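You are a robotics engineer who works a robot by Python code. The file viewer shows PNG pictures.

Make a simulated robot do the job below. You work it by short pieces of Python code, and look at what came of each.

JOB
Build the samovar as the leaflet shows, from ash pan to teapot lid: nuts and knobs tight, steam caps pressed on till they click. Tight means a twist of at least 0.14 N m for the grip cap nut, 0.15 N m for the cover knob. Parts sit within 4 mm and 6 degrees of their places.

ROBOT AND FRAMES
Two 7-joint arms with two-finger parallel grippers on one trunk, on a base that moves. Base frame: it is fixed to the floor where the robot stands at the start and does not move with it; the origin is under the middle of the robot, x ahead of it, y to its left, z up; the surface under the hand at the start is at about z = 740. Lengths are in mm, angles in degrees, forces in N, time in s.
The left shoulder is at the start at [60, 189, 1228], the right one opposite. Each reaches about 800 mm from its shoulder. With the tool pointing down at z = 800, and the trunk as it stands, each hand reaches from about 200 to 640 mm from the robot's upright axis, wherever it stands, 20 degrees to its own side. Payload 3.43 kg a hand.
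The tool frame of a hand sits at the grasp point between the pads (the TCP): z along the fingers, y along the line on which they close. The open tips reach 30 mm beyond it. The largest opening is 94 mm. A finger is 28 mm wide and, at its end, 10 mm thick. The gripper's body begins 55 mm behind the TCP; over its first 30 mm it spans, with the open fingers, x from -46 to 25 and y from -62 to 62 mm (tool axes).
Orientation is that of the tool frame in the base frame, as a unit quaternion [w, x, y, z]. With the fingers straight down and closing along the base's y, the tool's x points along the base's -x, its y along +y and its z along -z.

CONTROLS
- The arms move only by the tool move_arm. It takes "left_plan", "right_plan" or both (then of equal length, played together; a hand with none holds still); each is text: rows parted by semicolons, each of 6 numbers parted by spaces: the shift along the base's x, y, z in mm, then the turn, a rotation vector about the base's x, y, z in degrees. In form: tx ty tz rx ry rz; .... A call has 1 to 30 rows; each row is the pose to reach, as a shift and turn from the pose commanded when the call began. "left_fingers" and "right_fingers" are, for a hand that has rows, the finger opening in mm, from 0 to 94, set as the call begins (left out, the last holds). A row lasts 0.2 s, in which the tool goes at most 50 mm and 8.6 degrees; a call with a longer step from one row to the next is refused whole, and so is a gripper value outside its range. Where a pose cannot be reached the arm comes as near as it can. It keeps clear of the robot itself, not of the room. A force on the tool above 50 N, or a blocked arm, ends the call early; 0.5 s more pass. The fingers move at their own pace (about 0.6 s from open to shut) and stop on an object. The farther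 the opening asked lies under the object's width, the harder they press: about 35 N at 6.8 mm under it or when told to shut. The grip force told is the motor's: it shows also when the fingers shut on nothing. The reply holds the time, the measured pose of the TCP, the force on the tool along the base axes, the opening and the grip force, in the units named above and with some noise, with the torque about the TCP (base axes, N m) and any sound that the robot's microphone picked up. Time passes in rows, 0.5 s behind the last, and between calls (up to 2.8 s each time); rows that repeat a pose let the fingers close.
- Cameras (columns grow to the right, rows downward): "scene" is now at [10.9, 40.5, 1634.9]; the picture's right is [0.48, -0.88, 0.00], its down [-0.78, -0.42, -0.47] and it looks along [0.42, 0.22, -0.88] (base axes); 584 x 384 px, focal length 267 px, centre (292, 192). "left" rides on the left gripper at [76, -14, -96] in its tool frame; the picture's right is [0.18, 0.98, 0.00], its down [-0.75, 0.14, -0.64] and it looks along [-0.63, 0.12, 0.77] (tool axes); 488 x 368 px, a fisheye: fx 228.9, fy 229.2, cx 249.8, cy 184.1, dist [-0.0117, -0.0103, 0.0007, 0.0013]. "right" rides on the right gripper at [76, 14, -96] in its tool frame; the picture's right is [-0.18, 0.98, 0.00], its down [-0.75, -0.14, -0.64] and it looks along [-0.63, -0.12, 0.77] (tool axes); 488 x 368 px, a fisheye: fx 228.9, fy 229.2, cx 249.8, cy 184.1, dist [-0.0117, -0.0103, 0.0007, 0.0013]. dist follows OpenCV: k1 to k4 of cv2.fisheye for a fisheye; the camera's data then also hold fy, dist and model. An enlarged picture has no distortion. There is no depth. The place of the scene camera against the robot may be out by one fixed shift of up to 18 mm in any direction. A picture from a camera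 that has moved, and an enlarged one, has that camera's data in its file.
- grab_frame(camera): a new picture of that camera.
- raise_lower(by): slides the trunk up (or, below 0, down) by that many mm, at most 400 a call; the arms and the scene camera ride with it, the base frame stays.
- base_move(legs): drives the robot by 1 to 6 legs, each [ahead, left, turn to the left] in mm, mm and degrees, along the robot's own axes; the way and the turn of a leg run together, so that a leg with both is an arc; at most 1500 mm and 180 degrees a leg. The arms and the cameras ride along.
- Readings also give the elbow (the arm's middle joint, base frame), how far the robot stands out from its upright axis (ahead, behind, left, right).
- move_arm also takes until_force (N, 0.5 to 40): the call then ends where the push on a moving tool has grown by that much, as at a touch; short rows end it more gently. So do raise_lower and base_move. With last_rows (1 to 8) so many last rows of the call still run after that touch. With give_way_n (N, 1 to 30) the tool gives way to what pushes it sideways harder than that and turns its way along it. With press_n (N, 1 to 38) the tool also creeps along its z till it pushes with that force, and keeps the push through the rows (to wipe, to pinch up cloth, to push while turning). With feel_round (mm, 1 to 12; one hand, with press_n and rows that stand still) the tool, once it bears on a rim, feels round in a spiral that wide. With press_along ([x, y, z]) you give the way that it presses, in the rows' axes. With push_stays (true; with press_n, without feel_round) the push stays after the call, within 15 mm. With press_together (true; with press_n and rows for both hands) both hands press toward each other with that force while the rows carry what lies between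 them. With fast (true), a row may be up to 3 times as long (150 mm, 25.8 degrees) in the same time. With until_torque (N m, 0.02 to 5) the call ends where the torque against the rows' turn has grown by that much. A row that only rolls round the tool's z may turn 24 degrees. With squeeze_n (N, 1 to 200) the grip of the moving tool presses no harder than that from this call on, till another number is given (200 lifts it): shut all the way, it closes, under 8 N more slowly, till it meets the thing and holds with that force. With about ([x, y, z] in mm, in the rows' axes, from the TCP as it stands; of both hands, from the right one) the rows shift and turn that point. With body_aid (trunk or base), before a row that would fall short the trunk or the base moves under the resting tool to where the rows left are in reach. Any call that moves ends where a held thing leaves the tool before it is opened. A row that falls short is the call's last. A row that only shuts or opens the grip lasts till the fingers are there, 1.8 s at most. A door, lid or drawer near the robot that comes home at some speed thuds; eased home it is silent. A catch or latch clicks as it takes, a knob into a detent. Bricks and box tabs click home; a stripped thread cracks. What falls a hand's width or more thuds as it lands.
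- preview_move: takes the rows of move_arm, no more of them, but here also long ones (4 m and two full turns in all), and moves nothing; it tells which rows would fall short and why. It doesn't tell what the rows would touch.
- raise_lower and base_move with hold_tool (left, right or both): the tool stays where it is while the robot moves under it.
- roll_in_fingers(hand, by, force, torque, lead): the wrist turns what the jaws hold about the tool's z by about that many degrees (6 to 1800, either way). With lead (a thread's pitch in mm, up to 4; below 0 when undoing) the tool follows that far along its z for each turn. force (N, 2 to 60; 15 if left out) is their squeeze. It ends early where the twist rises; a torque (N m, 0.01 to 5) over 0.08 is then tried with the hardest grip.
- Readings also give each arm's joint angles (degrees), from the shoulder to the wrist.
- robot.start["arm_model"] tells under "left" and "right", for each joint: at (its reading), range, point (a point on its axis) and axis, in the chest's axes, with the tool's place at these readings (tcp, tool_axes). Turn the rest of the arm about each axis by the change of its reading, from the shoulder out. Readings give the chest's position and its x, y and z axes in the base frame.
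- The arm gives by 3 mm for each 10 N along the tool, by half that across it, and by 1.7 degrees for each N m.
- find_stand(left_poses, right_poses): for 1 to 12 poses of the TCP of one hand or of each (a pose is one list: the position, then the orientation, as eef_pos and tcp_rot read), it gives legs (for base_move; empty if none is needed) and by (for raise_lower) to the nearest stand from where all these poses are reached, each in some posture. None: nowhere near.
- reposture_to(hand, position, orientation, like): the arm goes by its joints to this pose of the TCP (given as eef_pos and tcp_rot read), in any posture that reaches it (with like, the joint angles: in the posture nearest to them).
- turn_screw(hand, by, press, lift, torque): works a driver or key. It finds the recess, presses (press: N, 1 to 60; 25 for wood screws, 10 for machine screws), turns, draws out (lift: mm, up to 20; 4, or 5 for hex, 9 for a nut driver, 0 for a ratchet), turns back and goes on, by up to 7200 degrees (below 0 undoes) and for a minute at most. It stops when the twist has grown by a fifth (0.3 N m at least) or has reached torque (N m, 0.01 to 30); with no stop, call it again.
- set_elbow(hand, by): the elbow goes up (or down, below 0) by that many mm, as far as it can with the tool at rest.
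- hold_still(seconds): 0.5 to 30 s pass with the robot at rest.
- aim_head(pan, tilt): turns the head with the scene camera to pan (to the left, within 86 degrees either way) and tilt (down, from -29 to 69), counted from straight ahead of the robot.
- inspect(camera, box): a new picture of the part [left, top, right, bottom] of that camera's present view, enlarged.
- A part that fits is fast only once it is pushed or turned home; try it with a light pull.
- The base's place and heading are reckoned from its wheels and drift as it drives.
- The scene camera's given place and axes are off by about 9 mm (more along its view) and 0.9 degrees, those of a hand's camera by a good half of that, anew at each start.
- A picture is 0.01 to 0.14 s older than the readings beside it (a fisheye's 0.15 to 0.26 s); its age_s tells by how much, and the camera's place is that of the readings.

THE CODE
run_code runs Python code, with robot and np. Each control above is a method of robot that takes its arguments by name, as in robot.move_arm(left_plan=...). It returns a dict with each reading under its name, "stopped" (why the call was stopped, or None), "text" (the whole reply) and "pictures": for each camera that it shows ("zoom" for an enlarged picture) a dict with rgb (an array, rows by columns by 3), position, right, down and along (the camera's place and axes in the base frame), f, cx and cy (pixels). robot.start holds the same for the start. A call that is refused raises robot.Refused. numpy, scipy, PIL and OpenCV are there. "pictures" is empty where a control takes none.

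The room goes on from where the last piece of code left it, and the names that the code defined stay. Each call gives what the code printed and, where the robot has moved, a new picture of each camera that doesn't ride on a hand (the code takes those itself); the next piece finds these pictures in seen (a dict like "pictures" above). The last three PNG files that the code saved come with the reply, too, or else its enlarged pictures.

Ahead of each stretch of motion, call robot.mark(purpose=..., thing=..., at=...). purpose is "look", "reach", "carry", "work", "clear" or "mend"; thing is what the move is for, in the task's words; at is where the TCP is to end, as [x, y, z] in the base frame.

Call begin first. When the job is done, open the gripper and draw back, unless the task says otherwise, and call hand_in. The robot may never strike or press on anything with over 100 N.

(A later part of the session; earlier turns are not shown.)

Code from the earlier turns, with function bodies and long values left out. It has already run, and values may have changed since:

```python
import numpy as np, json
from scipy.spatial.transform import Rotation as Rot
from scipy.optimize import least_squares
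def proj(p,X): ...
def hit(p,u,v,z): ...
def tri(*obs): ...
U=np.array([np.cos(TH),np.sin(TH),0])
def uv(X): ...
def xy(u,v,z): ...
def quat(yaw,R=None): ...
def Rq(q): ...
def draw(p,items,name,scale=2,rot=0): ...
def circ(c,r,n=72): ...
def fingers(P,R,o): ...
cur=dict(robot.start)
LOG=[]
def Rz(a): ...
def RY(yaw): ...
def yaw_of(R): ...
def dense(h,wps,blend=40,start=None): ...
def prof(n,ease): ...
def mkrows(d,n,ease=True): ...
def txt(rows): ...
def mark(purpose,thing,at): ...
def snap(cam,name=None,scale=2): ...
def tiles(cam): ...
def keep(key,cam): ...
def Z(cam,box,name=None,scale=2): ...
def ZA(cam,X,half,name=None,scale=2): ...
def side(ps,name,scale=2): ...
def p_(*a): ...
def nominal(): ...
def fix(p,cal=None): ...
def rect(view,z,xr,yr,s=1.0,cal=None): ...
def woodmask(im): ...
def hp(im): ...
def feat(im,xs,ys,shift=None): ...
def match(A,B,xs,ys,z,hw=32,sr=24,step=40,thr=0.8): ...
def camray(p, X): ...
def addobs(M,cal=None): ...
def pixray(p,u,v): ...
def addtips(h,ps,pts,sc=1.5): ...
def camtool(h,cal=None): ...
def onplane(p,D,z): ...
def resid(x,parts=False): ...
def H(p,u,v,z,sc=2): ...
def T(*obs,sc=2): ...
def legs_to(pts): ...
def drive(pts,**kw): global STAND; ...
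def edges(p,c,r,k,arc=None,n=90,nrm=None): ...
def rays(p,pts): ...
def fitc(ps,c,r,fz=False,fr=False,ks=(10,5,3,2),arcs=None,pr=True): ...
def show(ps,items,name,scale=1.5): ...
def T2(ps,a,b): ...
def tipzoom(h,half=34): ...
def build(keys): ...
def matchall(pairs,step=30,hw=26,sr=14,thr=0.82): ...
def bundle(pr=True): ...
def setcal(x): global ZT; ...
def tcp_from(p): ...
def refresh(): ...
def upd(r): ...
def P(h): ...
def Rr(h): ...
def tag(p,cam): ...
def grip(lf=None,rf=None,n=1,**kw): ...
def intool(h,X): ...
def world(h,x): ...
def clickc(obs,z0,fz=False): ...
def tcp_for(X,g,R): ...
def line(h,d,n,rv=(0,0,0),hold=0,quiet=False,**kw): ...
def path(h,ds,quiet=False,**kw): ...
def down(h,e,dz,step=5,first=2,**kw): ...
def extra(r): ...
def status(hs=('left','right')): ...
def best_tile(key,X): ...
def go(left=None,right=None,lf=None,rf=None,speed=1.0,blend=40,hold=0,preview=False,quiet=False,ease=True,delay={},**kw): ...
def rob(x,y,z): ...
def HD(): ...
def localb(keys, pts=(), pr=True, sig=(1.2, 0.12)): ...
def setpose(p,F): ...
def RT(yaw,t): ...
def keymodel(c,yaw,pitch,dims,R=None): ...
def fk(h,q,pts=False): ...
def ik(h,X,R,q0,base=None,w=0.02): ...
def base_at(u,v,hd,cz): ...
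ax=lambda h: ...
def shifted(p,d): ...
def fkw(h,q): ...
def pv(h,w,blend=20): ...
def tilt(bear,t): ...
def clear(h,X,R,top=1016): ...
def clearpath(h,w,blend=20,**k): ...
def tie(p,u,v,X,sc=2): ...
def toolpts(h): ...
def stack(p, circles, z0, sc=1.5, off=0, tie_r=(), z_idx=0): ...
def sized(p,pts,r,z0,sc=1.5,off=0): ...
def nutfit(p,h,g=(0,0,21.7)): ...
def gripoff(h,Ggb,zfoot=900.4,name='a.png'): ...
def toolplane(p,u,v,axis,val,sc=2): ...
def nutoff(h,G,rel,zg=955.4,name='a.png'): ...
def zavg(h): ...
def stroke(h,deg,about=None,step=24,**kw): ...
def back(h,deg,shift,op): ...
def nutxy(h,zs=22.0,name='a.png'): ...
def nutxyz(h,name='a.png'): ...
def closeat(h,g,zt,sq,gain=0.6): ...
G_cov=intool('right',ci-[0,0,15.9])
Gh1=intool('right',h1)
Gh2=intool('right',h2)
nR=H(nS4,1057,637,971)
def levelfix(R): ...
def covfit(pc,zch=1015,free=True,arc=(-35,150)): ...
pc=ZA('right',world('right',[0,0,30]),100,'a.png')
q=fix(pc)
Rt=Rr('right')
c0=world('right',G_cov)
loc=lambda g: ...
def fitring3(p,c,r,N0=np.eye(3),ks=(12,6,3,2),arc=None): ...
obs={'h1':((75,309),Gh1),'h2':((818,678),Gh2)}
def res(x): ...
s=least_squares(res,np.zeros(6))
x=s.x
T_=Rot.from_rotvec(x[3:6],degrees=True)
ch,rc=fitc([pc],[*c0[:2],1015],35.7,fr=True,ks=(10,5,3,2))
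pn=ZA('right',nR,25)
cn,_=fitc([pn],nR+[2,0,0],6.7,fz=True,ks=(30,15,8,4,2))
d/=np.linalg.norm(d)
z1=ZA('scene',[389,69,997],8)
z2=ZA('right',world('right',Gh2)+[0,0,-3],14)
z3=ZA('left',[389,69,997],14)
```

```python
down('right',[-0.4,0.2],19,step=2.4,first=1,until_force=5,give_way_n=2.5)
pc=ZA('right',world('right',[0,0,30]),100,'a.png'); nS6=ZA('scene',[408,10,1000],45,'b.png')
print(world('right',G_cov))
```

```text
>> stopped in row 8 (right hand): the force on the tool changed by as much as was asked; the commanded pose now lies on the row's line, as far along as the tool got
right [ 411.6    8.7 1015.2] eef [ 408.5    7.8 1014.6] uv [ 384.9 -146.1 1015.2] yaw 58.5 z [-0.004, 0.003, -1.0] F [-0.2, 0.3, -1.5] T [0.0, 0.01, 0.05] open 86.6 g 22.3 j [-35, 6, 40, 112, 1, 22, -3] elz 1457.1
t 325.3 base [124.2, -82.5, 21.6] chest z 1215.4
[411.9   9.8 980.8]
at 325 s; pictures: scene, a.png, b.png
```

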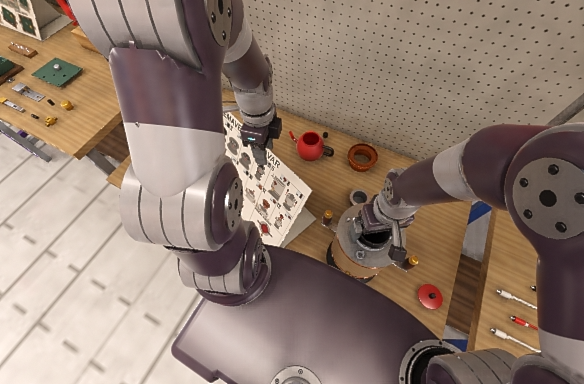

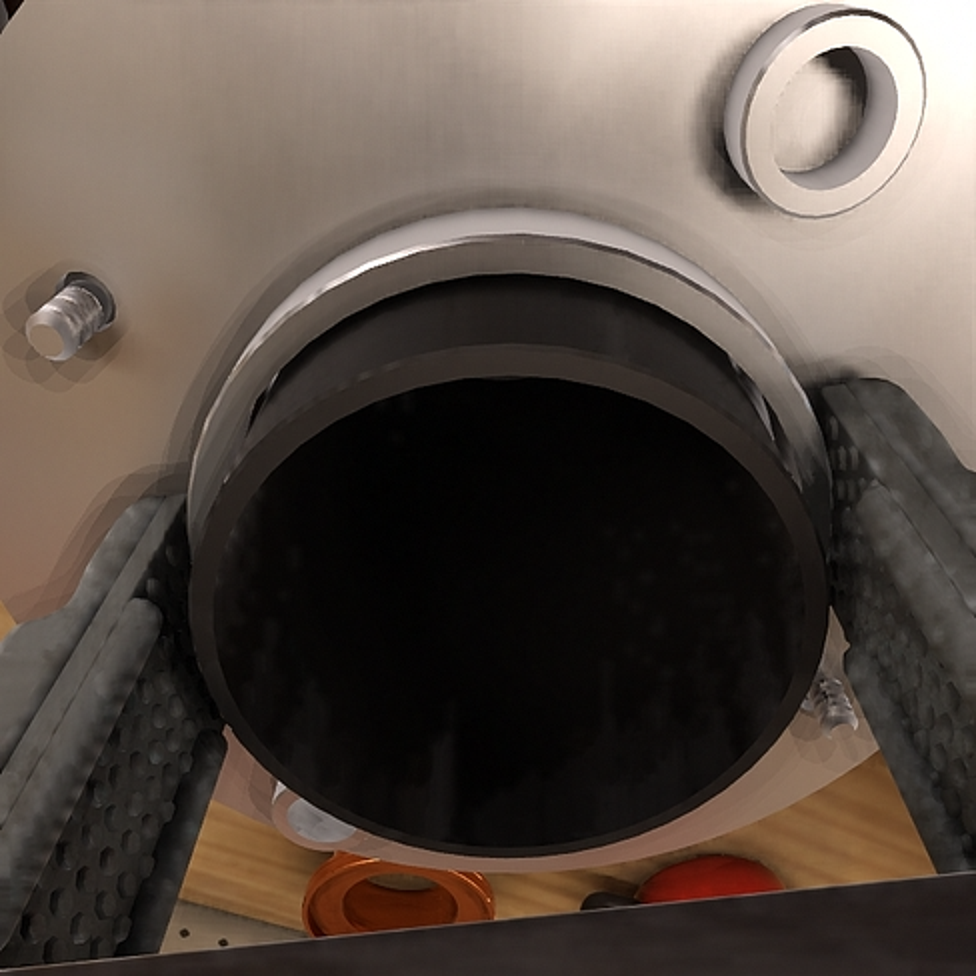

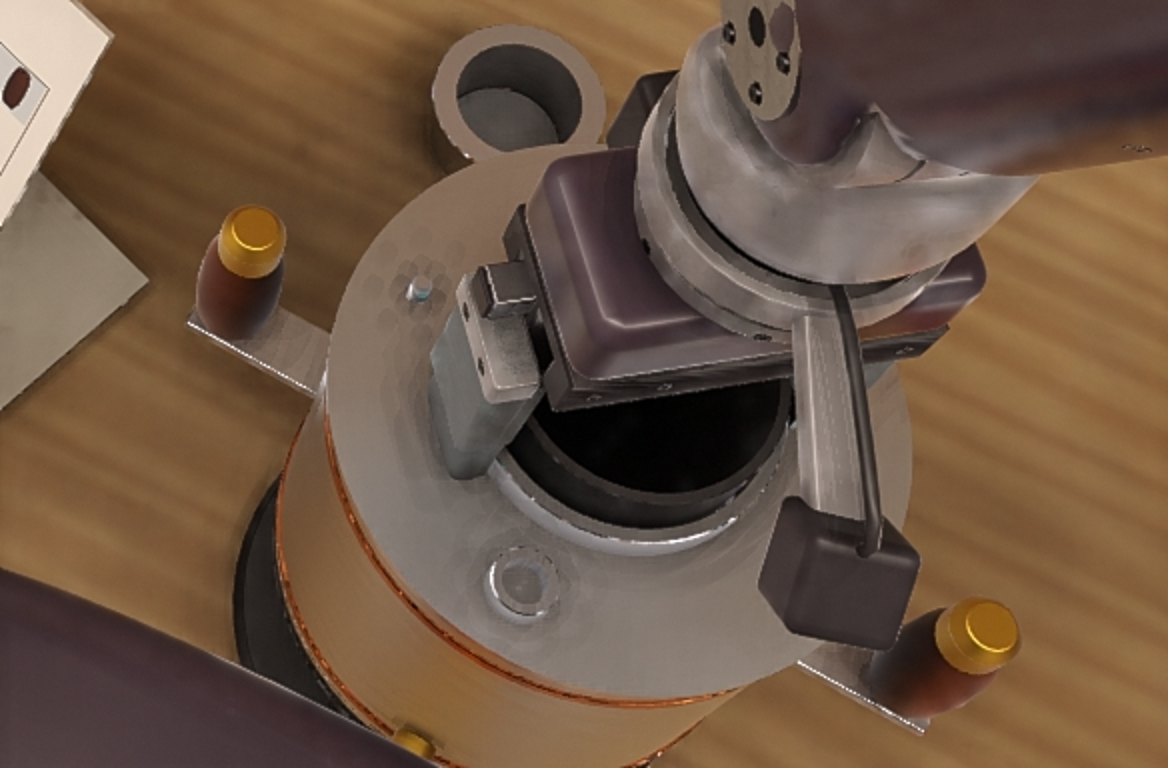

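```python
kA=xy(813,130,750); kB=xy(635,400,750); tp=xy(718,162,790); cr=xy(768,-47,770)
sT=ZA('scene',(kA+tp+cr)/3,40,'a.png'); lT=ZA('left',(kA+tp*2)/3,60,'b.png')
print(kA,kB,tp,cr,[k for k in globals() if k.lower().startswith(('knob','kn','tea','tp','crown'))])
```

```text
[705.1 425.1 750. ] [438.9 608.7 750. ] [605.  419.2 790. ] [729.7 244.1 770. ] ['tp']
at 325 s; pictures: a.png, b.png
```

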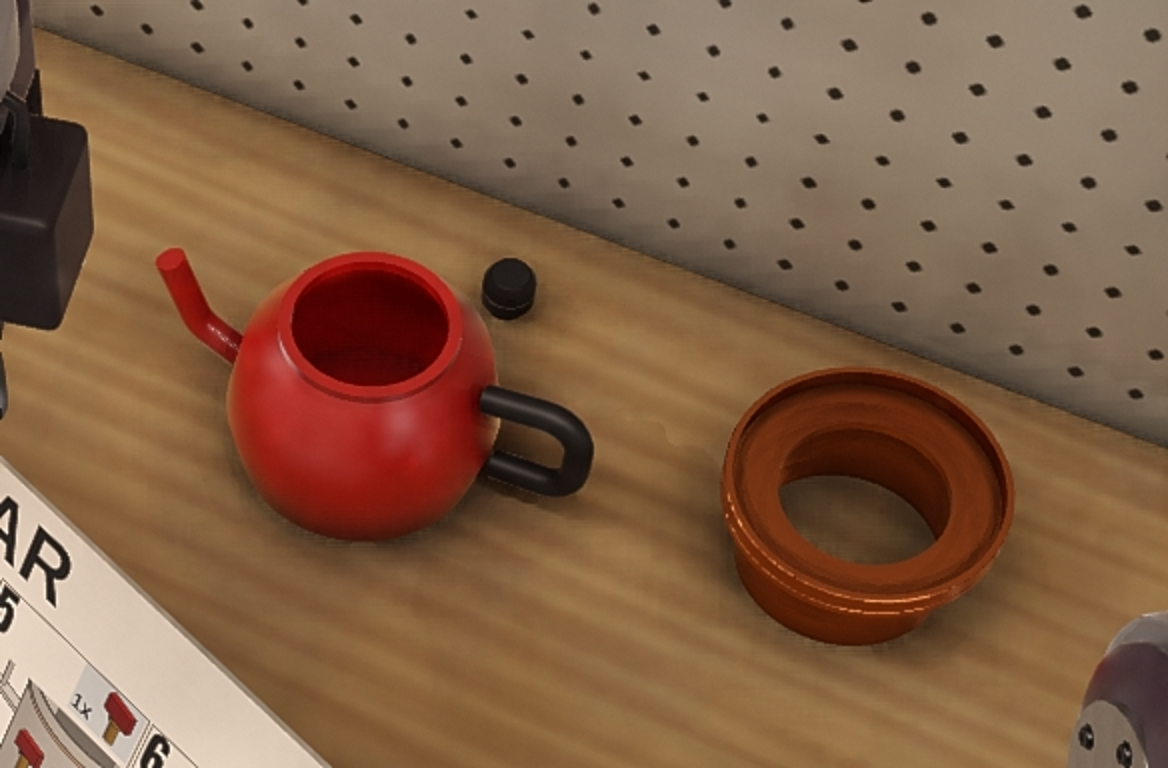

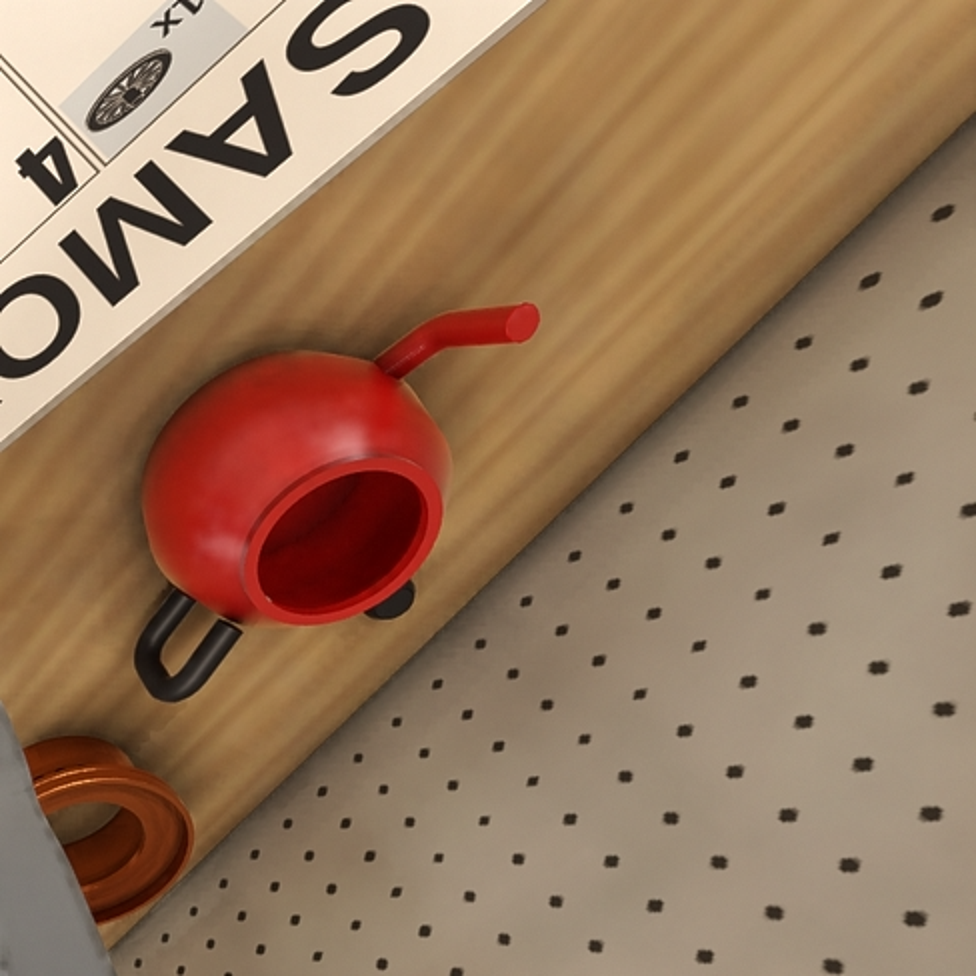

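```python
sp,e=T((sT,172,260),(lT,522,322)); print('spout tip',sp,uv(sp),e)
ti,_=clickc([(sT,[(291,320),(370,264),(449,325),(375,386),(312,364),(425,280)],2),(lT,[(258,575),(375,470),(426,505),(300,611),(385,578),(300,500)],2)],830)
ti,rti=fitc([sT,lT],ti,_,ks=(4,2)); to,rto=fitc([sT,lT],ti,rti+5,fz=True,ks=(3,2)); print(uv(ti))
kt=H(sT,512,272,741+20); print('knob',kt,uv(kt), uv(H(sT,508,300,741)))
print('wall',[uv(H(sT,u,v,741)) for u,v in ((200,90),(600,238),(1100,425))],[uv(H(lT,u,v,741)) for u,v in ((900,185),(500,570),(200,850))])
cc,rc=clickc([(sT,[(724,480),(860,368),(1014,490),(880,600),(760,565),(965,400),(770,395)],2),(lT,[(100,765),(192,835),(110,922),(165,795),(175,880)],2)],785); print(uv(cc))
hd,e=T((sT,583,432),(lT,180,690)); print('handle',uv(hd),e)
show([sT],[circ(ti,rti),circ(to,rto),circ([*ti[:2],785],52),circ([*ti[:2],741],36),circ(cc,rc),circ([*cc[:2],741],44),circ(kt,8.5,30),circ([*kt[:2],741],11,30)],'a.png',2)
```

```text
spout tip [554.1 497.1 812.2] [699.9 253.4 812.2] [0.4, 0.4]
click [587.58, 416.63, 820.37, 30.11] 1.56
circle [587.48, 416.23, 822.16] r 30.66 n 180 inl 0.64 med 0.29
circle [587.16, 416.15, 822.16] r 35.94 n 177 inl 0.54 med 0.34
[700.6 165.8 822.2]
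knob [686.1 432.2 761. ] [798.  143.7 761. ] [799.6 144.1 741. ]
wall [array([845.7, 318.3, 741. ]), array([849.3, 122.8, 741. ]), array([ 852.5, -102.3,  741. ])] [array([848.2, 350.5, 741. ]), array([850.1, 171.9, 741. ]), array([847.2, -31.9, 741. ])]
click [697.9, 248.69, 792.02, 56.93] 5.73
[740.2 -30.9 792. ]
handle [710.3  76.8 796.1] [0.9, 0.9]
at 325 s; pictures: a.png
```

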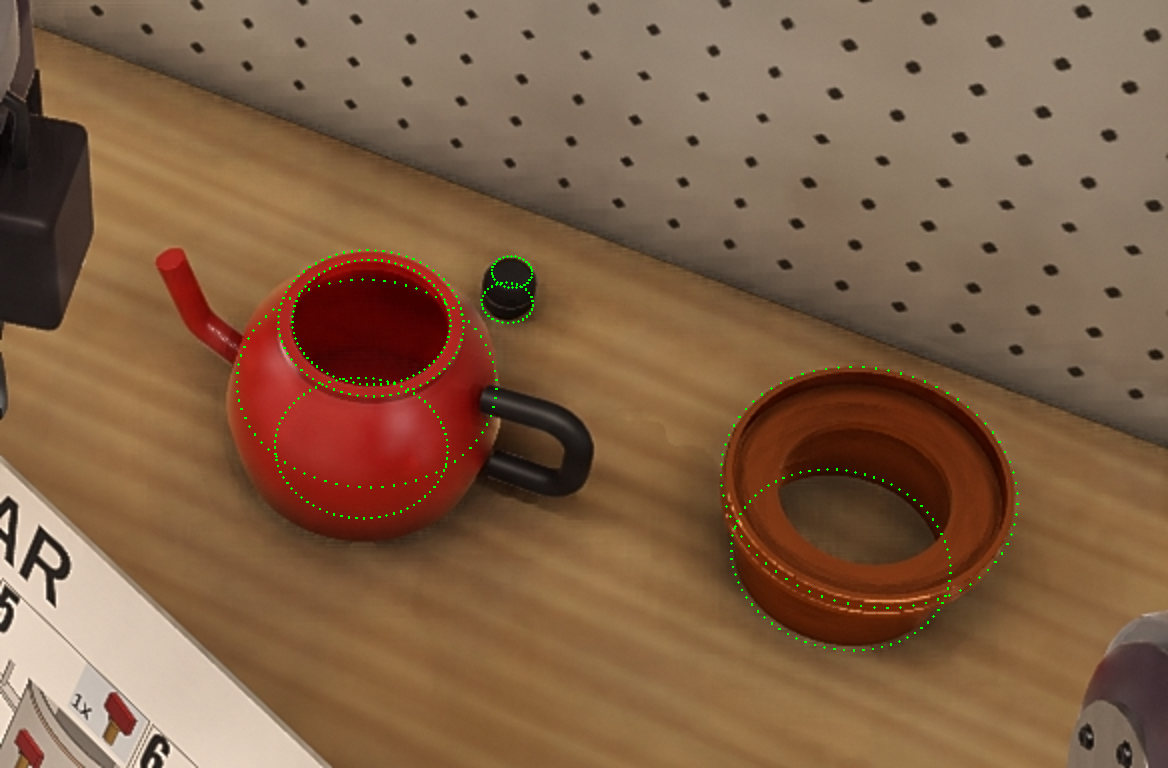

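```python
from scipy import ndimage as ndi
def blobs(p,mask):
    g=p['rgb'].astype(float).mean(2); bg=ndi.median_filter(g,21); m=(g<0.6*bg)&mask
    l,n=ndi.label(m); c=ndi.center_of_mass(m,l,range(1,n+1)); a=ndi.sum(m,l,range(1,n+1))
    return [(x+0.5,y+0.5) for (y,x),s in zip(c,a) if 4<s<120]
yy,xx=np.mgrid[:sT['rgb'].shape[0],:sT['rgb'].shape[1]]; b1=blobs(sT,(yy<xx*0.36-5)&(xx>50))
yy,xx=np.mgrid[:lT['rgb'].shape[0],:lT['rgb'].shape[1]]; b2=blobs(lT,yy>555-xx*0.98)
O1,d1=rays(sT,b1); O2,d2=rays(lT,b2); U3=np.array([*U[:2],0])
from scipy.spatial import cKDTree
for u0 in range(840,900,4):
    X1_=O1+d1*((u0-O1@U3)/(d1@U3))[:,None]; X2_=O2+d2*((u0-O2@U3)/(d2@U3))[:,None]
    p1=np.median(cKDTree(X1_).query(X1_,2)[0][:,1]); p2=np.median(cKDTree(X2_).query(X2_,2)[0][:,1]); dd=cKDTree(X1_).query(X2_)[0]
    print(u0,round(p1,2),round(p2,2),round(np.percentile(dd,30),1))
print({k:v for k,v in cur.items() if 'stand' in k or 'trunk' in k or 'head' in k})
l1=snap('left','l1.png')
```

```text
840 24.36 23.85 5.6
844 24.49 24.06 3.4
848 24.63 24.27 1.8
852 24.76 24.48 1.8
856 24.89 24.69 3.6
860 25.02 24.9 5.9
864 25.16 25.11 8.2
868 25.29 25.31 10.3
872 25.42 25.52 12.8
876 25.55 25.73 14.4
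880 25.69 25.94 14.2
884 25.82 26.15 13.3
888 25.95 26.36 12.9
892 26.08 26.57 12.7
896 26.22 26.78 12.9
{'trunk travel left (down, up)': [-787.0, 203.0], 'robot x, y, heading': [124.2, -82.5, 21.6], 'stands out': [382.0, 252.0, 394.0, 279.0], 'head pan, tilt': [28.4, 61.7]}
at 325 s; pictures: l1.png
```

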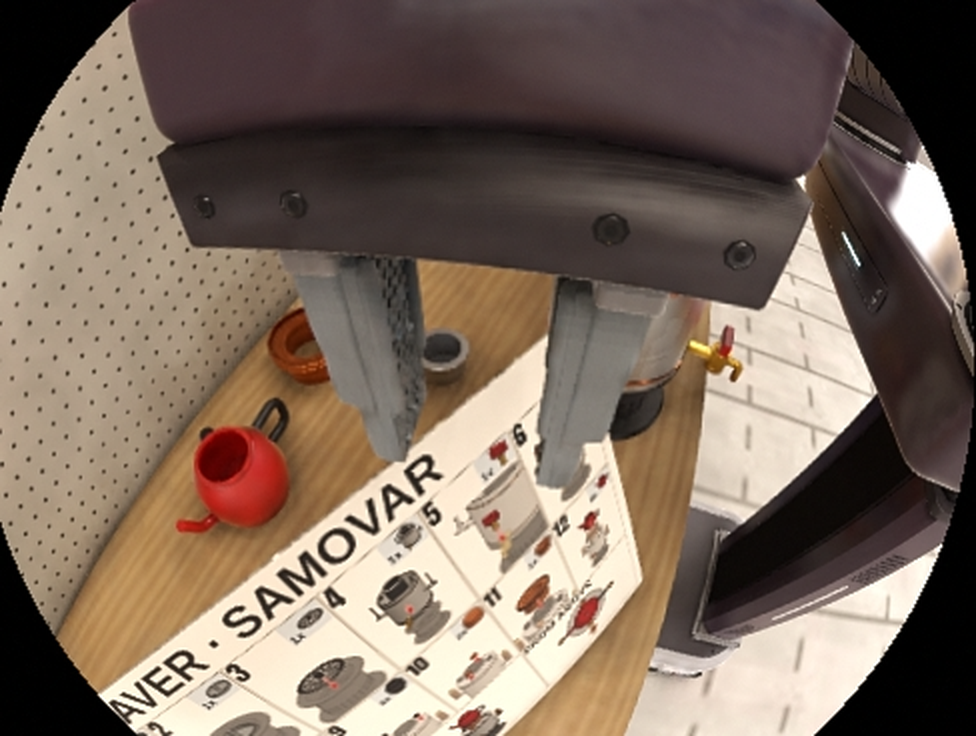

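```python
seenp=[]
for p_ in LOG:
    if p_['cam']=='scene':
        k=tuple(np.round(uv(p_['position'])/20).astype(int)*20)
        if k not in seenp: seenp.append(k)
print([list(map(int,k)) for k in seenp])
print('edge',[uv(H(l1,976-u,736-v,741)) for u,v in ((700,500),(660,640),(710,320))])
kA=xy(799,144,741); kB=xy(622,413,741)
for (u,v,hd,cz) in ((140,320,22,1215),(140,300,30,1215),(130,300,32,1215),(125,300,36,1215)):
    b=base_at(u,v,hd,cz); o=[]
    R=RT(22,15); X=kA+[0,0,10]-R.apply([0,0,24]); q,e=ik('right',X,R,[0,80,15,40,0,40,0],b); o.append((np.round(q).tolist(),round(e,1)))
    R=RY(200); X=kB+[0,0,36]; q,e=ik('left',X,R,[0,70,15,60,0,30,150],b); o.append((np.round(q).tolist(),round(e,1)))
    print(u,v,hd,o)
```

```text
[[20, 40, 1640], [180, 460, 1640], [-20, 0, 1640], [140, 500, 1640], [-100, -160, 1760], [100, -80, 1620]]
edge [array([226.7, -28.9, 741. ]), array([233.3, 138.9, 741. ]), array([ 243.6, -339.9,  741. ])]
140 320 22 [([-2.0, 108.0, -5.0, 21.0, -1.0, 41.0, 2.0], np.float64(0.1)), ([-10.0, 87.0, -12.0, 91.0, 18.0, 13.0, 170.0], np.float64(18.5))]
140 300 30 [([5.0, 89.0, 14.0, 33.0, -2.0, 28.0, 4.0], np.float64(0.0)), ([-16.0, 88.0, -12.0, 84.0, 15.0, 18.0, 170.0], np.float64(21.4))]
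130 300 32 [([8.0, 91.0, 13.0, 32.0, -1.0, 29.0, 4.0], np.float64(0.0)), ([-17.0, 90.0, -12.0, 79.0, 15.0, 22.0, 170.0], np.float64(24.5))]
125 300 36 [([12.0, 88.0, 16.0, 35.0, -1.0, 27.0, 3.0], np.float64(0.0)), ([-21.0, 92.0, -12.0, 73.0, 14.0, 26.0, 170.0], np.float64(28.0))]
at 325 s; pictures: none, as the robot has not moved
```

```python
Xp=rob(340,-130,1100)
mark('clear','cover',Xp)
grip(rf=94)
go(right=[P('right')+[0,0,60],(Xp,24)],blend=25)
nS7=ZA('scene',[408,10,990],40,'b.png')
```

```text
right [ 410.5    8.8 1015.7] eef [ 409.8    7.3 1014.3] uv [ 384.  -145.6 1015.7] yaw 58.5 z [-0.003, 0.002, -1.0] F [-0.3, 0.3, -0.2] T [0.01, 0.01, 0.0] open 94.0 g 0.1 j [-35, 6, 40, 111, 1, 22, -3] elz 1459.3
t 325.6 base [124.2, -82.5, 21.6] chest z 1215.5
right [ 488.9  -81.3 1098.6] eef [ 488.2  -80.5 1099. ] uv [ 422.8 -258.5 1098.6] yaw 23.9 z [0.003, 0.003, -1.0] F [-0.3, 0.5, -0.3] T [0.02, 0.01, 0.01] open 94.0 g 0.0 j [-12, -4, 32, 115, 0, 37, 9] elz 1500.5
t 327.4 base [124.2, -82.5, 21.6] chest z 1215.5
at 327 s; pictures: scene, b.png
```

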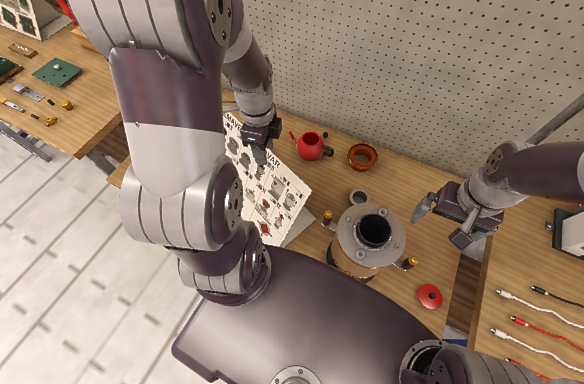

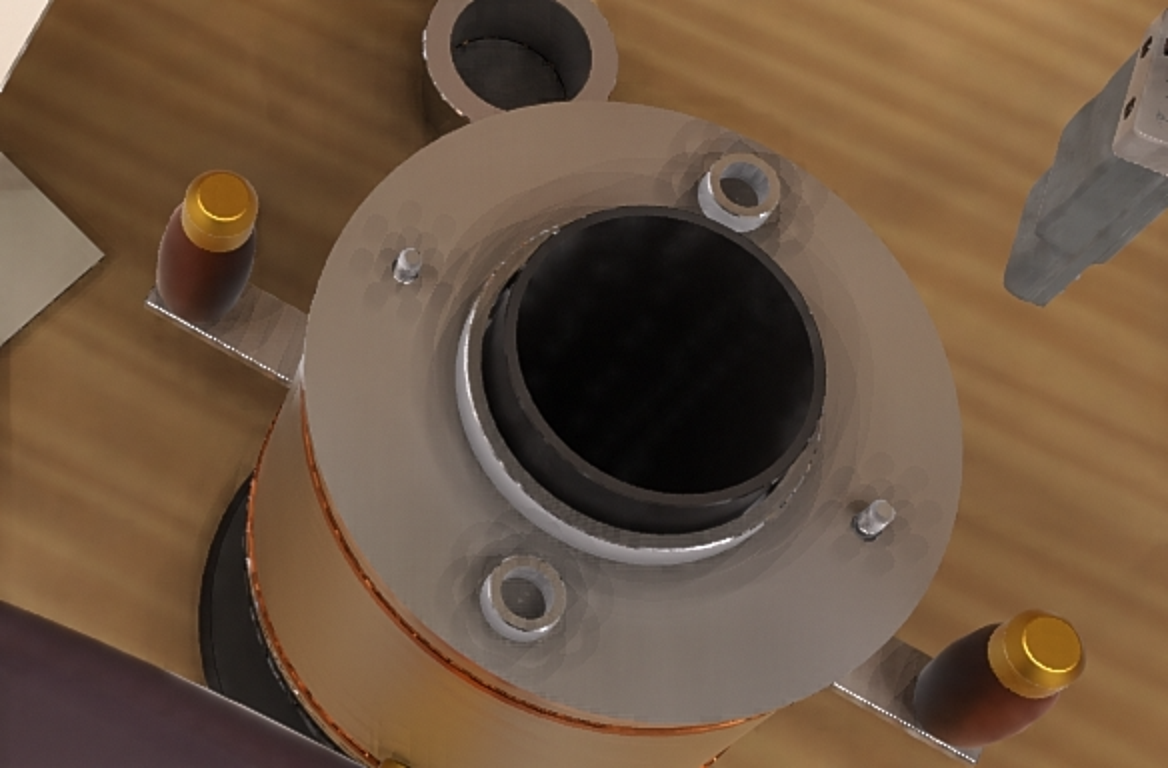

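```python
kA=xy(799,144,741)
mark('reach','cover knob',kA+[0,0,34])
drive([(145,305,26)])
s1=snap('scene','s1.png'); r1=snap('right','r1.png'); l1=snap('left','l1.png')
```

```text
[[74.2, 426.0, 4.4]]
left [ 186.8  753.8 1098.1] eef [ 187.8  754.1 1098.7] uv [ 455.6  628.9 1098.1] yaw -50.6 z [0.001, -0.002, -1.0] F [0.3, -0.3, 0.4] T [-0.02, 0.03, 0.02] open 38.3 g 0.0 j [22, 5, 18, 123, 0, 35, -98] elz 1508.6
right [ 382.   374.8 1098.4] eef [ 381.4  375.6 1098.7] uv [ 494.6  204.4 1098.4] yaw 28.4 z [0.004, -0.001, -1.0] F [0.1, -0.2, 0.1] T [0.0, 0.02, 0.02] open 94.0 g 0.1 j [-12, -4, 32, 116, 0, 37, 9] elz 1497.8
t 330.5 base [16.9, 343.5, 25.6] chest z 1214.6
base uv [144.3 312.2  25.6]
at 331 s; pictures: scene, s1.png, r1.png, l1.png
```

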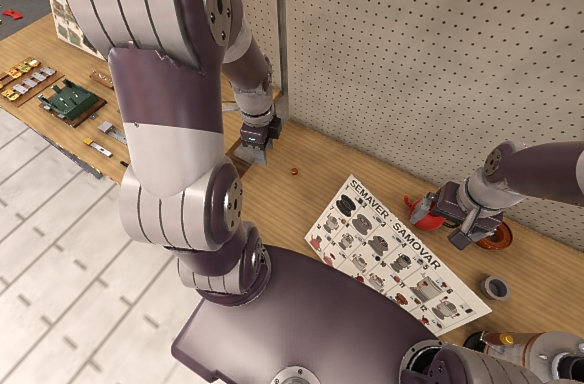

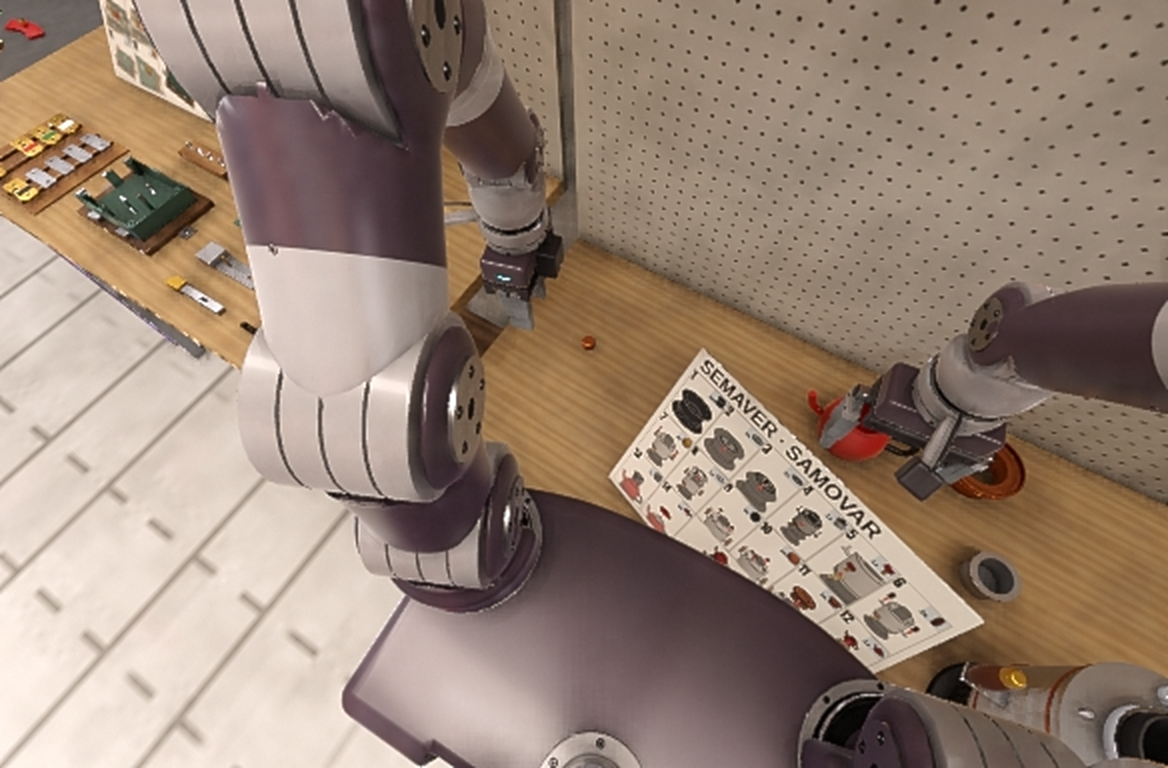

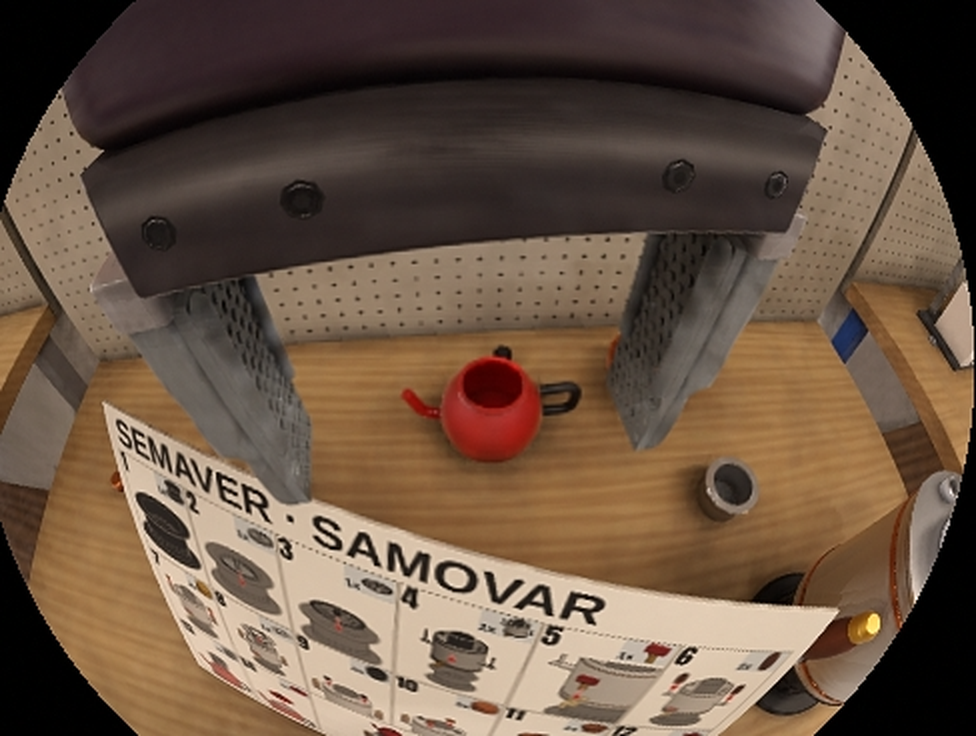

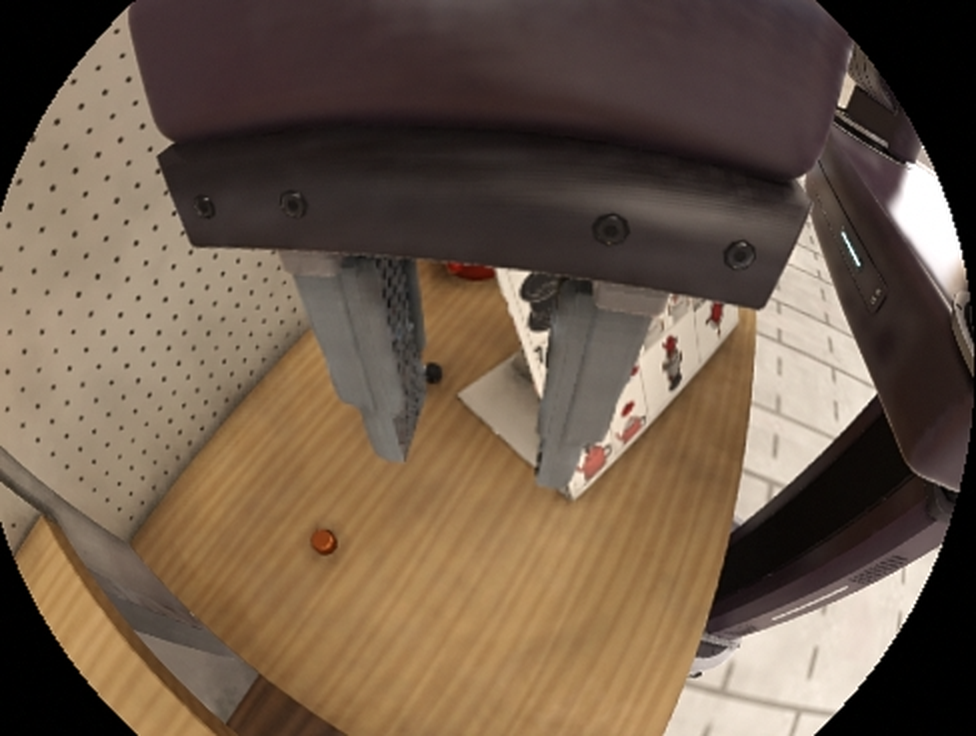

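```python
kB0=H(l1,976-433,736-373,751); kA0=H(r1,976-503,736-352,758); print(uv(kB0),uv(kA0))
zb=ZA('left',kB0,20); za=ZA('right',kA0,20); side([zb,za],'a.png',2)
t1,e=T((s1,702,349),(r1,976-104,736-402)); t2,e2=T((s1,984,623),(r1,976-838,736-609)); print('leaflet top',t1,uv(t1),e,t2,uv(t2),e2)
print('foot',H(l1,976-458,736-397,741),H(l1,976-572,736-499,741))
print('wall',[uv(H(r1,976-u,736-v,741)) for u,v in ((350,341),(560,327),(780,320))],[uv(H(s1,u,v,741)) for u,v in ((620,260),(800,343),(1100,475))])
print('capB',uv(H(l1,976-322,736-541,755)),uv(H(s1,588,342,755)))
print('teapot',uv(H(r1,976-493,736-383,822)))
```

```text
[638.5 406.6 751. ] [799.9 145.3 758. ]
leaflet top [ 358.1  608.4 1002.5] [ 559.9  429.9 1002.5] [1.4, 1.4] [ 373.1  186.  1000.1] [ 415.7   32.7 1000.1] [1.5, 1.5]
foot [396.8 610.8 741. ] [211.8 602.1 741. ]
wall [array([847.1, 346.7, 741. ]), array([856.3,  59. , 741. ]), array([ 864.9, -341.3,  741. ])] [array([834.5, 704.4, 741. ]), array([839. , 308.8, 741. ]), array([ 856.7, -211.6,  741. ])]
capB [623.6 651.7 755. ] [619.7 648.8 755. ]
teapot [703.3 169.  822. ]
at 331 s; pictures: a.png
```

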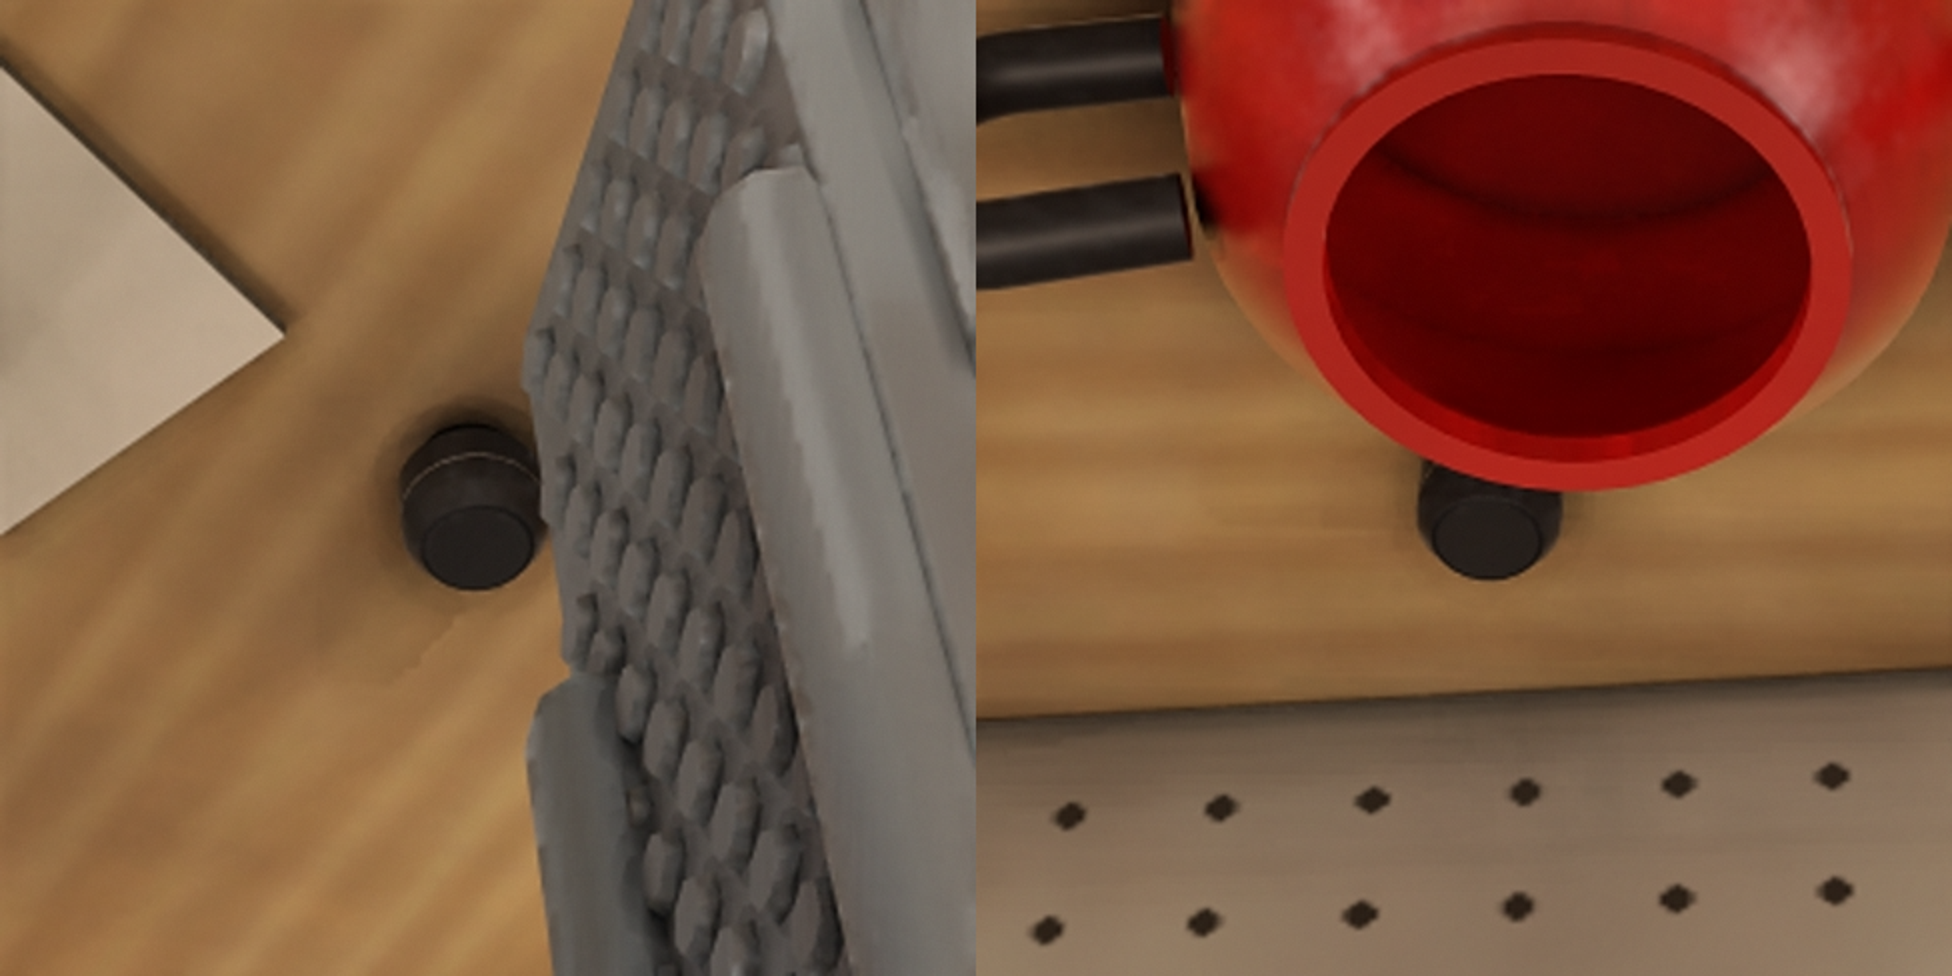

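```python
x=stack(zb,[[(430,436),(450,426),(475,423),(500,427),(520,440)],[(402,495),(415,470),(440,457),(475,452),(510,459),(535,478)],[(421,548),(440,515),(478,505),(520,518),(535,548),(515,580),(478,590),(440,579)]],741,sc=2)
for z in (758,761,764):
    c,r=fitc([zb],H(zb,478,547,z),9,fz=True,ks=(3,2)); c2,r2=fitc([za],H(za,1487-976,538,z),9,fz=True,ks=(3,2)); print(uv(c),uv(c2))
print([uv(H(za,u-976,v,741)) for u,v in ((980,718),(1490,692),(1950,667))])
```

```text
stack [441.61, 615.33, 741.0, 10.56, 748.93, 11.34, 758.87, 8.71] err 0.62
circle [442.37, 615.03, 758.0] r 8.79 n 89 inl 0.99 med 0.09
circle [689.61, 435.66, 758.0] r 8.96 n 90 inl 0.92 med 0.10
[640.5 404.5 758. ] [802.6 145.6 758. ]
circle [440.2, 616.31, 761.0] r 8.73 n 88 inl 0.99 med 0.09
circle [686.99, 435.08, 761.0] r 8.90 n 90 inl 0.92 med 0.10
[639.  406.5 761. ] [799.9 146.  761. ]
circle [438.03, 617.58, 764.0] r 8.68 n 88 inl 0.99 med 0.09
circle [684.39, 434.49, 764.0] r 8.84 n 90 inl 0.92 med 0.10
[637.5 408.5 764. ] [797.3 146.5 764. ]
[array([853.5,  52.3, 741. ]), array([852.3, 139.9, 741. ]), array([850.9, 217.7, 741. ])]
at 331 s; pictures: none, as the robot has not moved
```

```python
kA=np.r_[xy(801,146,0)[:2],741.]; kB=np.array([441.3,615.5,741.])
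EDGE=np.linspace([358,608,1010],[373,186,1010],60)
def linkclear(h,X,R,q0,pts=EDGE):
    q,e=ik(h,X,R,q0); _,_,Ps=fkw(h,q); Ps=np.vstack([Ps,X-R.apply([0,0,130])])
    S=np.vstack([np.linspace(Ps[i],Ps[i+1],15) for i in range(len(Ps)-1)])
    W=X+R.apply(toolpts(h))
    return np.round(q).astype(int).tolist(),round(e,1),'link',int(np.linalg.norm(S[:,None]-pts[None],axis=2).min()),'tool',int(np.linalg.norm(W[:,None]-pts[None],axis=2).min()),np.round(Ps[[3,5]]).astype(int).tolist()
RA=RT(23.5,13); XA=kA+[0,0,10]-RA.apply([-1,0,25.5]); RB=RY(-70); XB=kB+[0,0,35]
print(XA,(XA+RA.apply([[14,0,30],[-14,0,30]]))[:,2])
print(linkclear('right',XA,RA,[0,80,15,40,0,40,0])); print(linkclear('left',XB,RB,[0,70,15,60,0,30,-80])); print(linkclear('left',XB+[0,0,40],RB,[0,70,15,60,0,30,-80]))
hA=XA-RA.apply([0,0,45]); hB=XB+[0,0,40]
wr=[(np.array([540,400,1060]),RT(25,6)),(hA-RA.apply([0,0,110]),RA),(hA,RA)]
wl=[(np.array([380,730,1060]),-58),(hB+[28,25,170],RB),(hB+[10,8,50],RB),(hB,RB)]
for h,w in (('right',wr),('left',wl)):
    X,Q,*_=dense(h,w,30); q=np.array(cur[h+'_joint angles'],float); o=[]
    for i in list(range(0,600,40))+[599]:
        r_=linkclear(h,X[i],Q[i],q); q=r_[0]; W=X[i]+Q[i].apply(toolpts(h)); o.append((r_[3],r_[5],int(852-max(uv(x_)[0] for x_ in W))))
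    print(h,o)
go(left=wl,right=wr,blend=30,preview=True)
```

```text
[681.8 432.8 775.6] [743.2 749.5]
([2, 98, 6, 27, 0, 37, 1], np.float64(0.0), 'link', 128, 'tool', 216, [[430, 321, 1123], [640, 414, 975]])
([-16, 76, 18, 60, 0, 26, -80], np.float64(0.0), 'link', 62, 'tool', 38, [[295, 590, 1209], [441, 616, 981]])
([-16, 68, 19, 66, 0, 26, -80], np.float64(0.0), 'link', 79, 'tool', 45, [[292, 589, 1248], [441, 616, 1021]])
right [(218, 58, 297), (215, 53, 270), (215, 63, 243), (219, 84, 216), (225, 110, 189), (234, 136, 162), (237, 127, 140), (236, 117, 122), (236, 113, 105), (240, 117, 88), (243, 129, 71), (243, 139, 55), (243, 146, 44), (238, 155, 37), (222, 169, 30), (193, 185, 24)]
left [(313, 215, 327), (289, 189, 297), (267, 164, 268), (248, 141, 238), (233, 117, 209), (223, 99, 179), (210, 85, 157), (190, 69, 144), (173, 63, 134), (161, 63, 123), (150, 59, 115), (130, 48, 118), (109, 41, 125), (97, 33, 131), (90, 40, 139), (80, 45, 147)]
13 every row is in reach
at 331 s; pictures: scene
```

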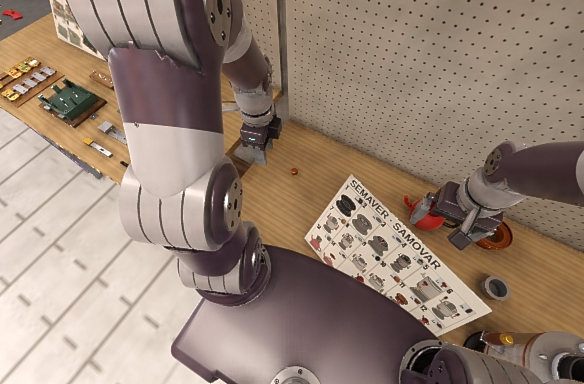

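```python
mark('reach','cover knob',XA)
go(left=wl,right=wr,blend=30,rf=38,lf=38,speed=0.85)
zb=ZA('left',kB+[0,0,10],30); za=ZA('right',kA+[0,0,10],30); side([zb,za],'a.png',2)
r1=snap('right','r1.png')
```

```text
left [441.  614.  815.6] eef [443.7 614.3 816.3] uv [638.9 404.1 815.6] yaw -69.9 z [-0.0, 0.002, -1.0] F [0.7, 0.5, 0.3] T [-0.03, 0.02, 0.01] open 38.3 g 0.1 j [-17, 67, 19, 69, 0, 25, -78] elz 1250.2
right [674.  426.6 819.8] eef [673.5 427.3 819.8] uv [784.7 143.1 819.8] yaw 23.4 z [0.203, 0.091, -0.975] F [0.3, 0.1, 0.3] T [0.0, 0.01, 0.0] open 38.0 g 0.0 j [2, 78, 18, 43, 0, 29, 0] elz 1197.5
t 334.3 base [16.9, 343.4, 25.6] chest z 1214.2
at 334 s; pictures: scene, a.png, r1.png
```

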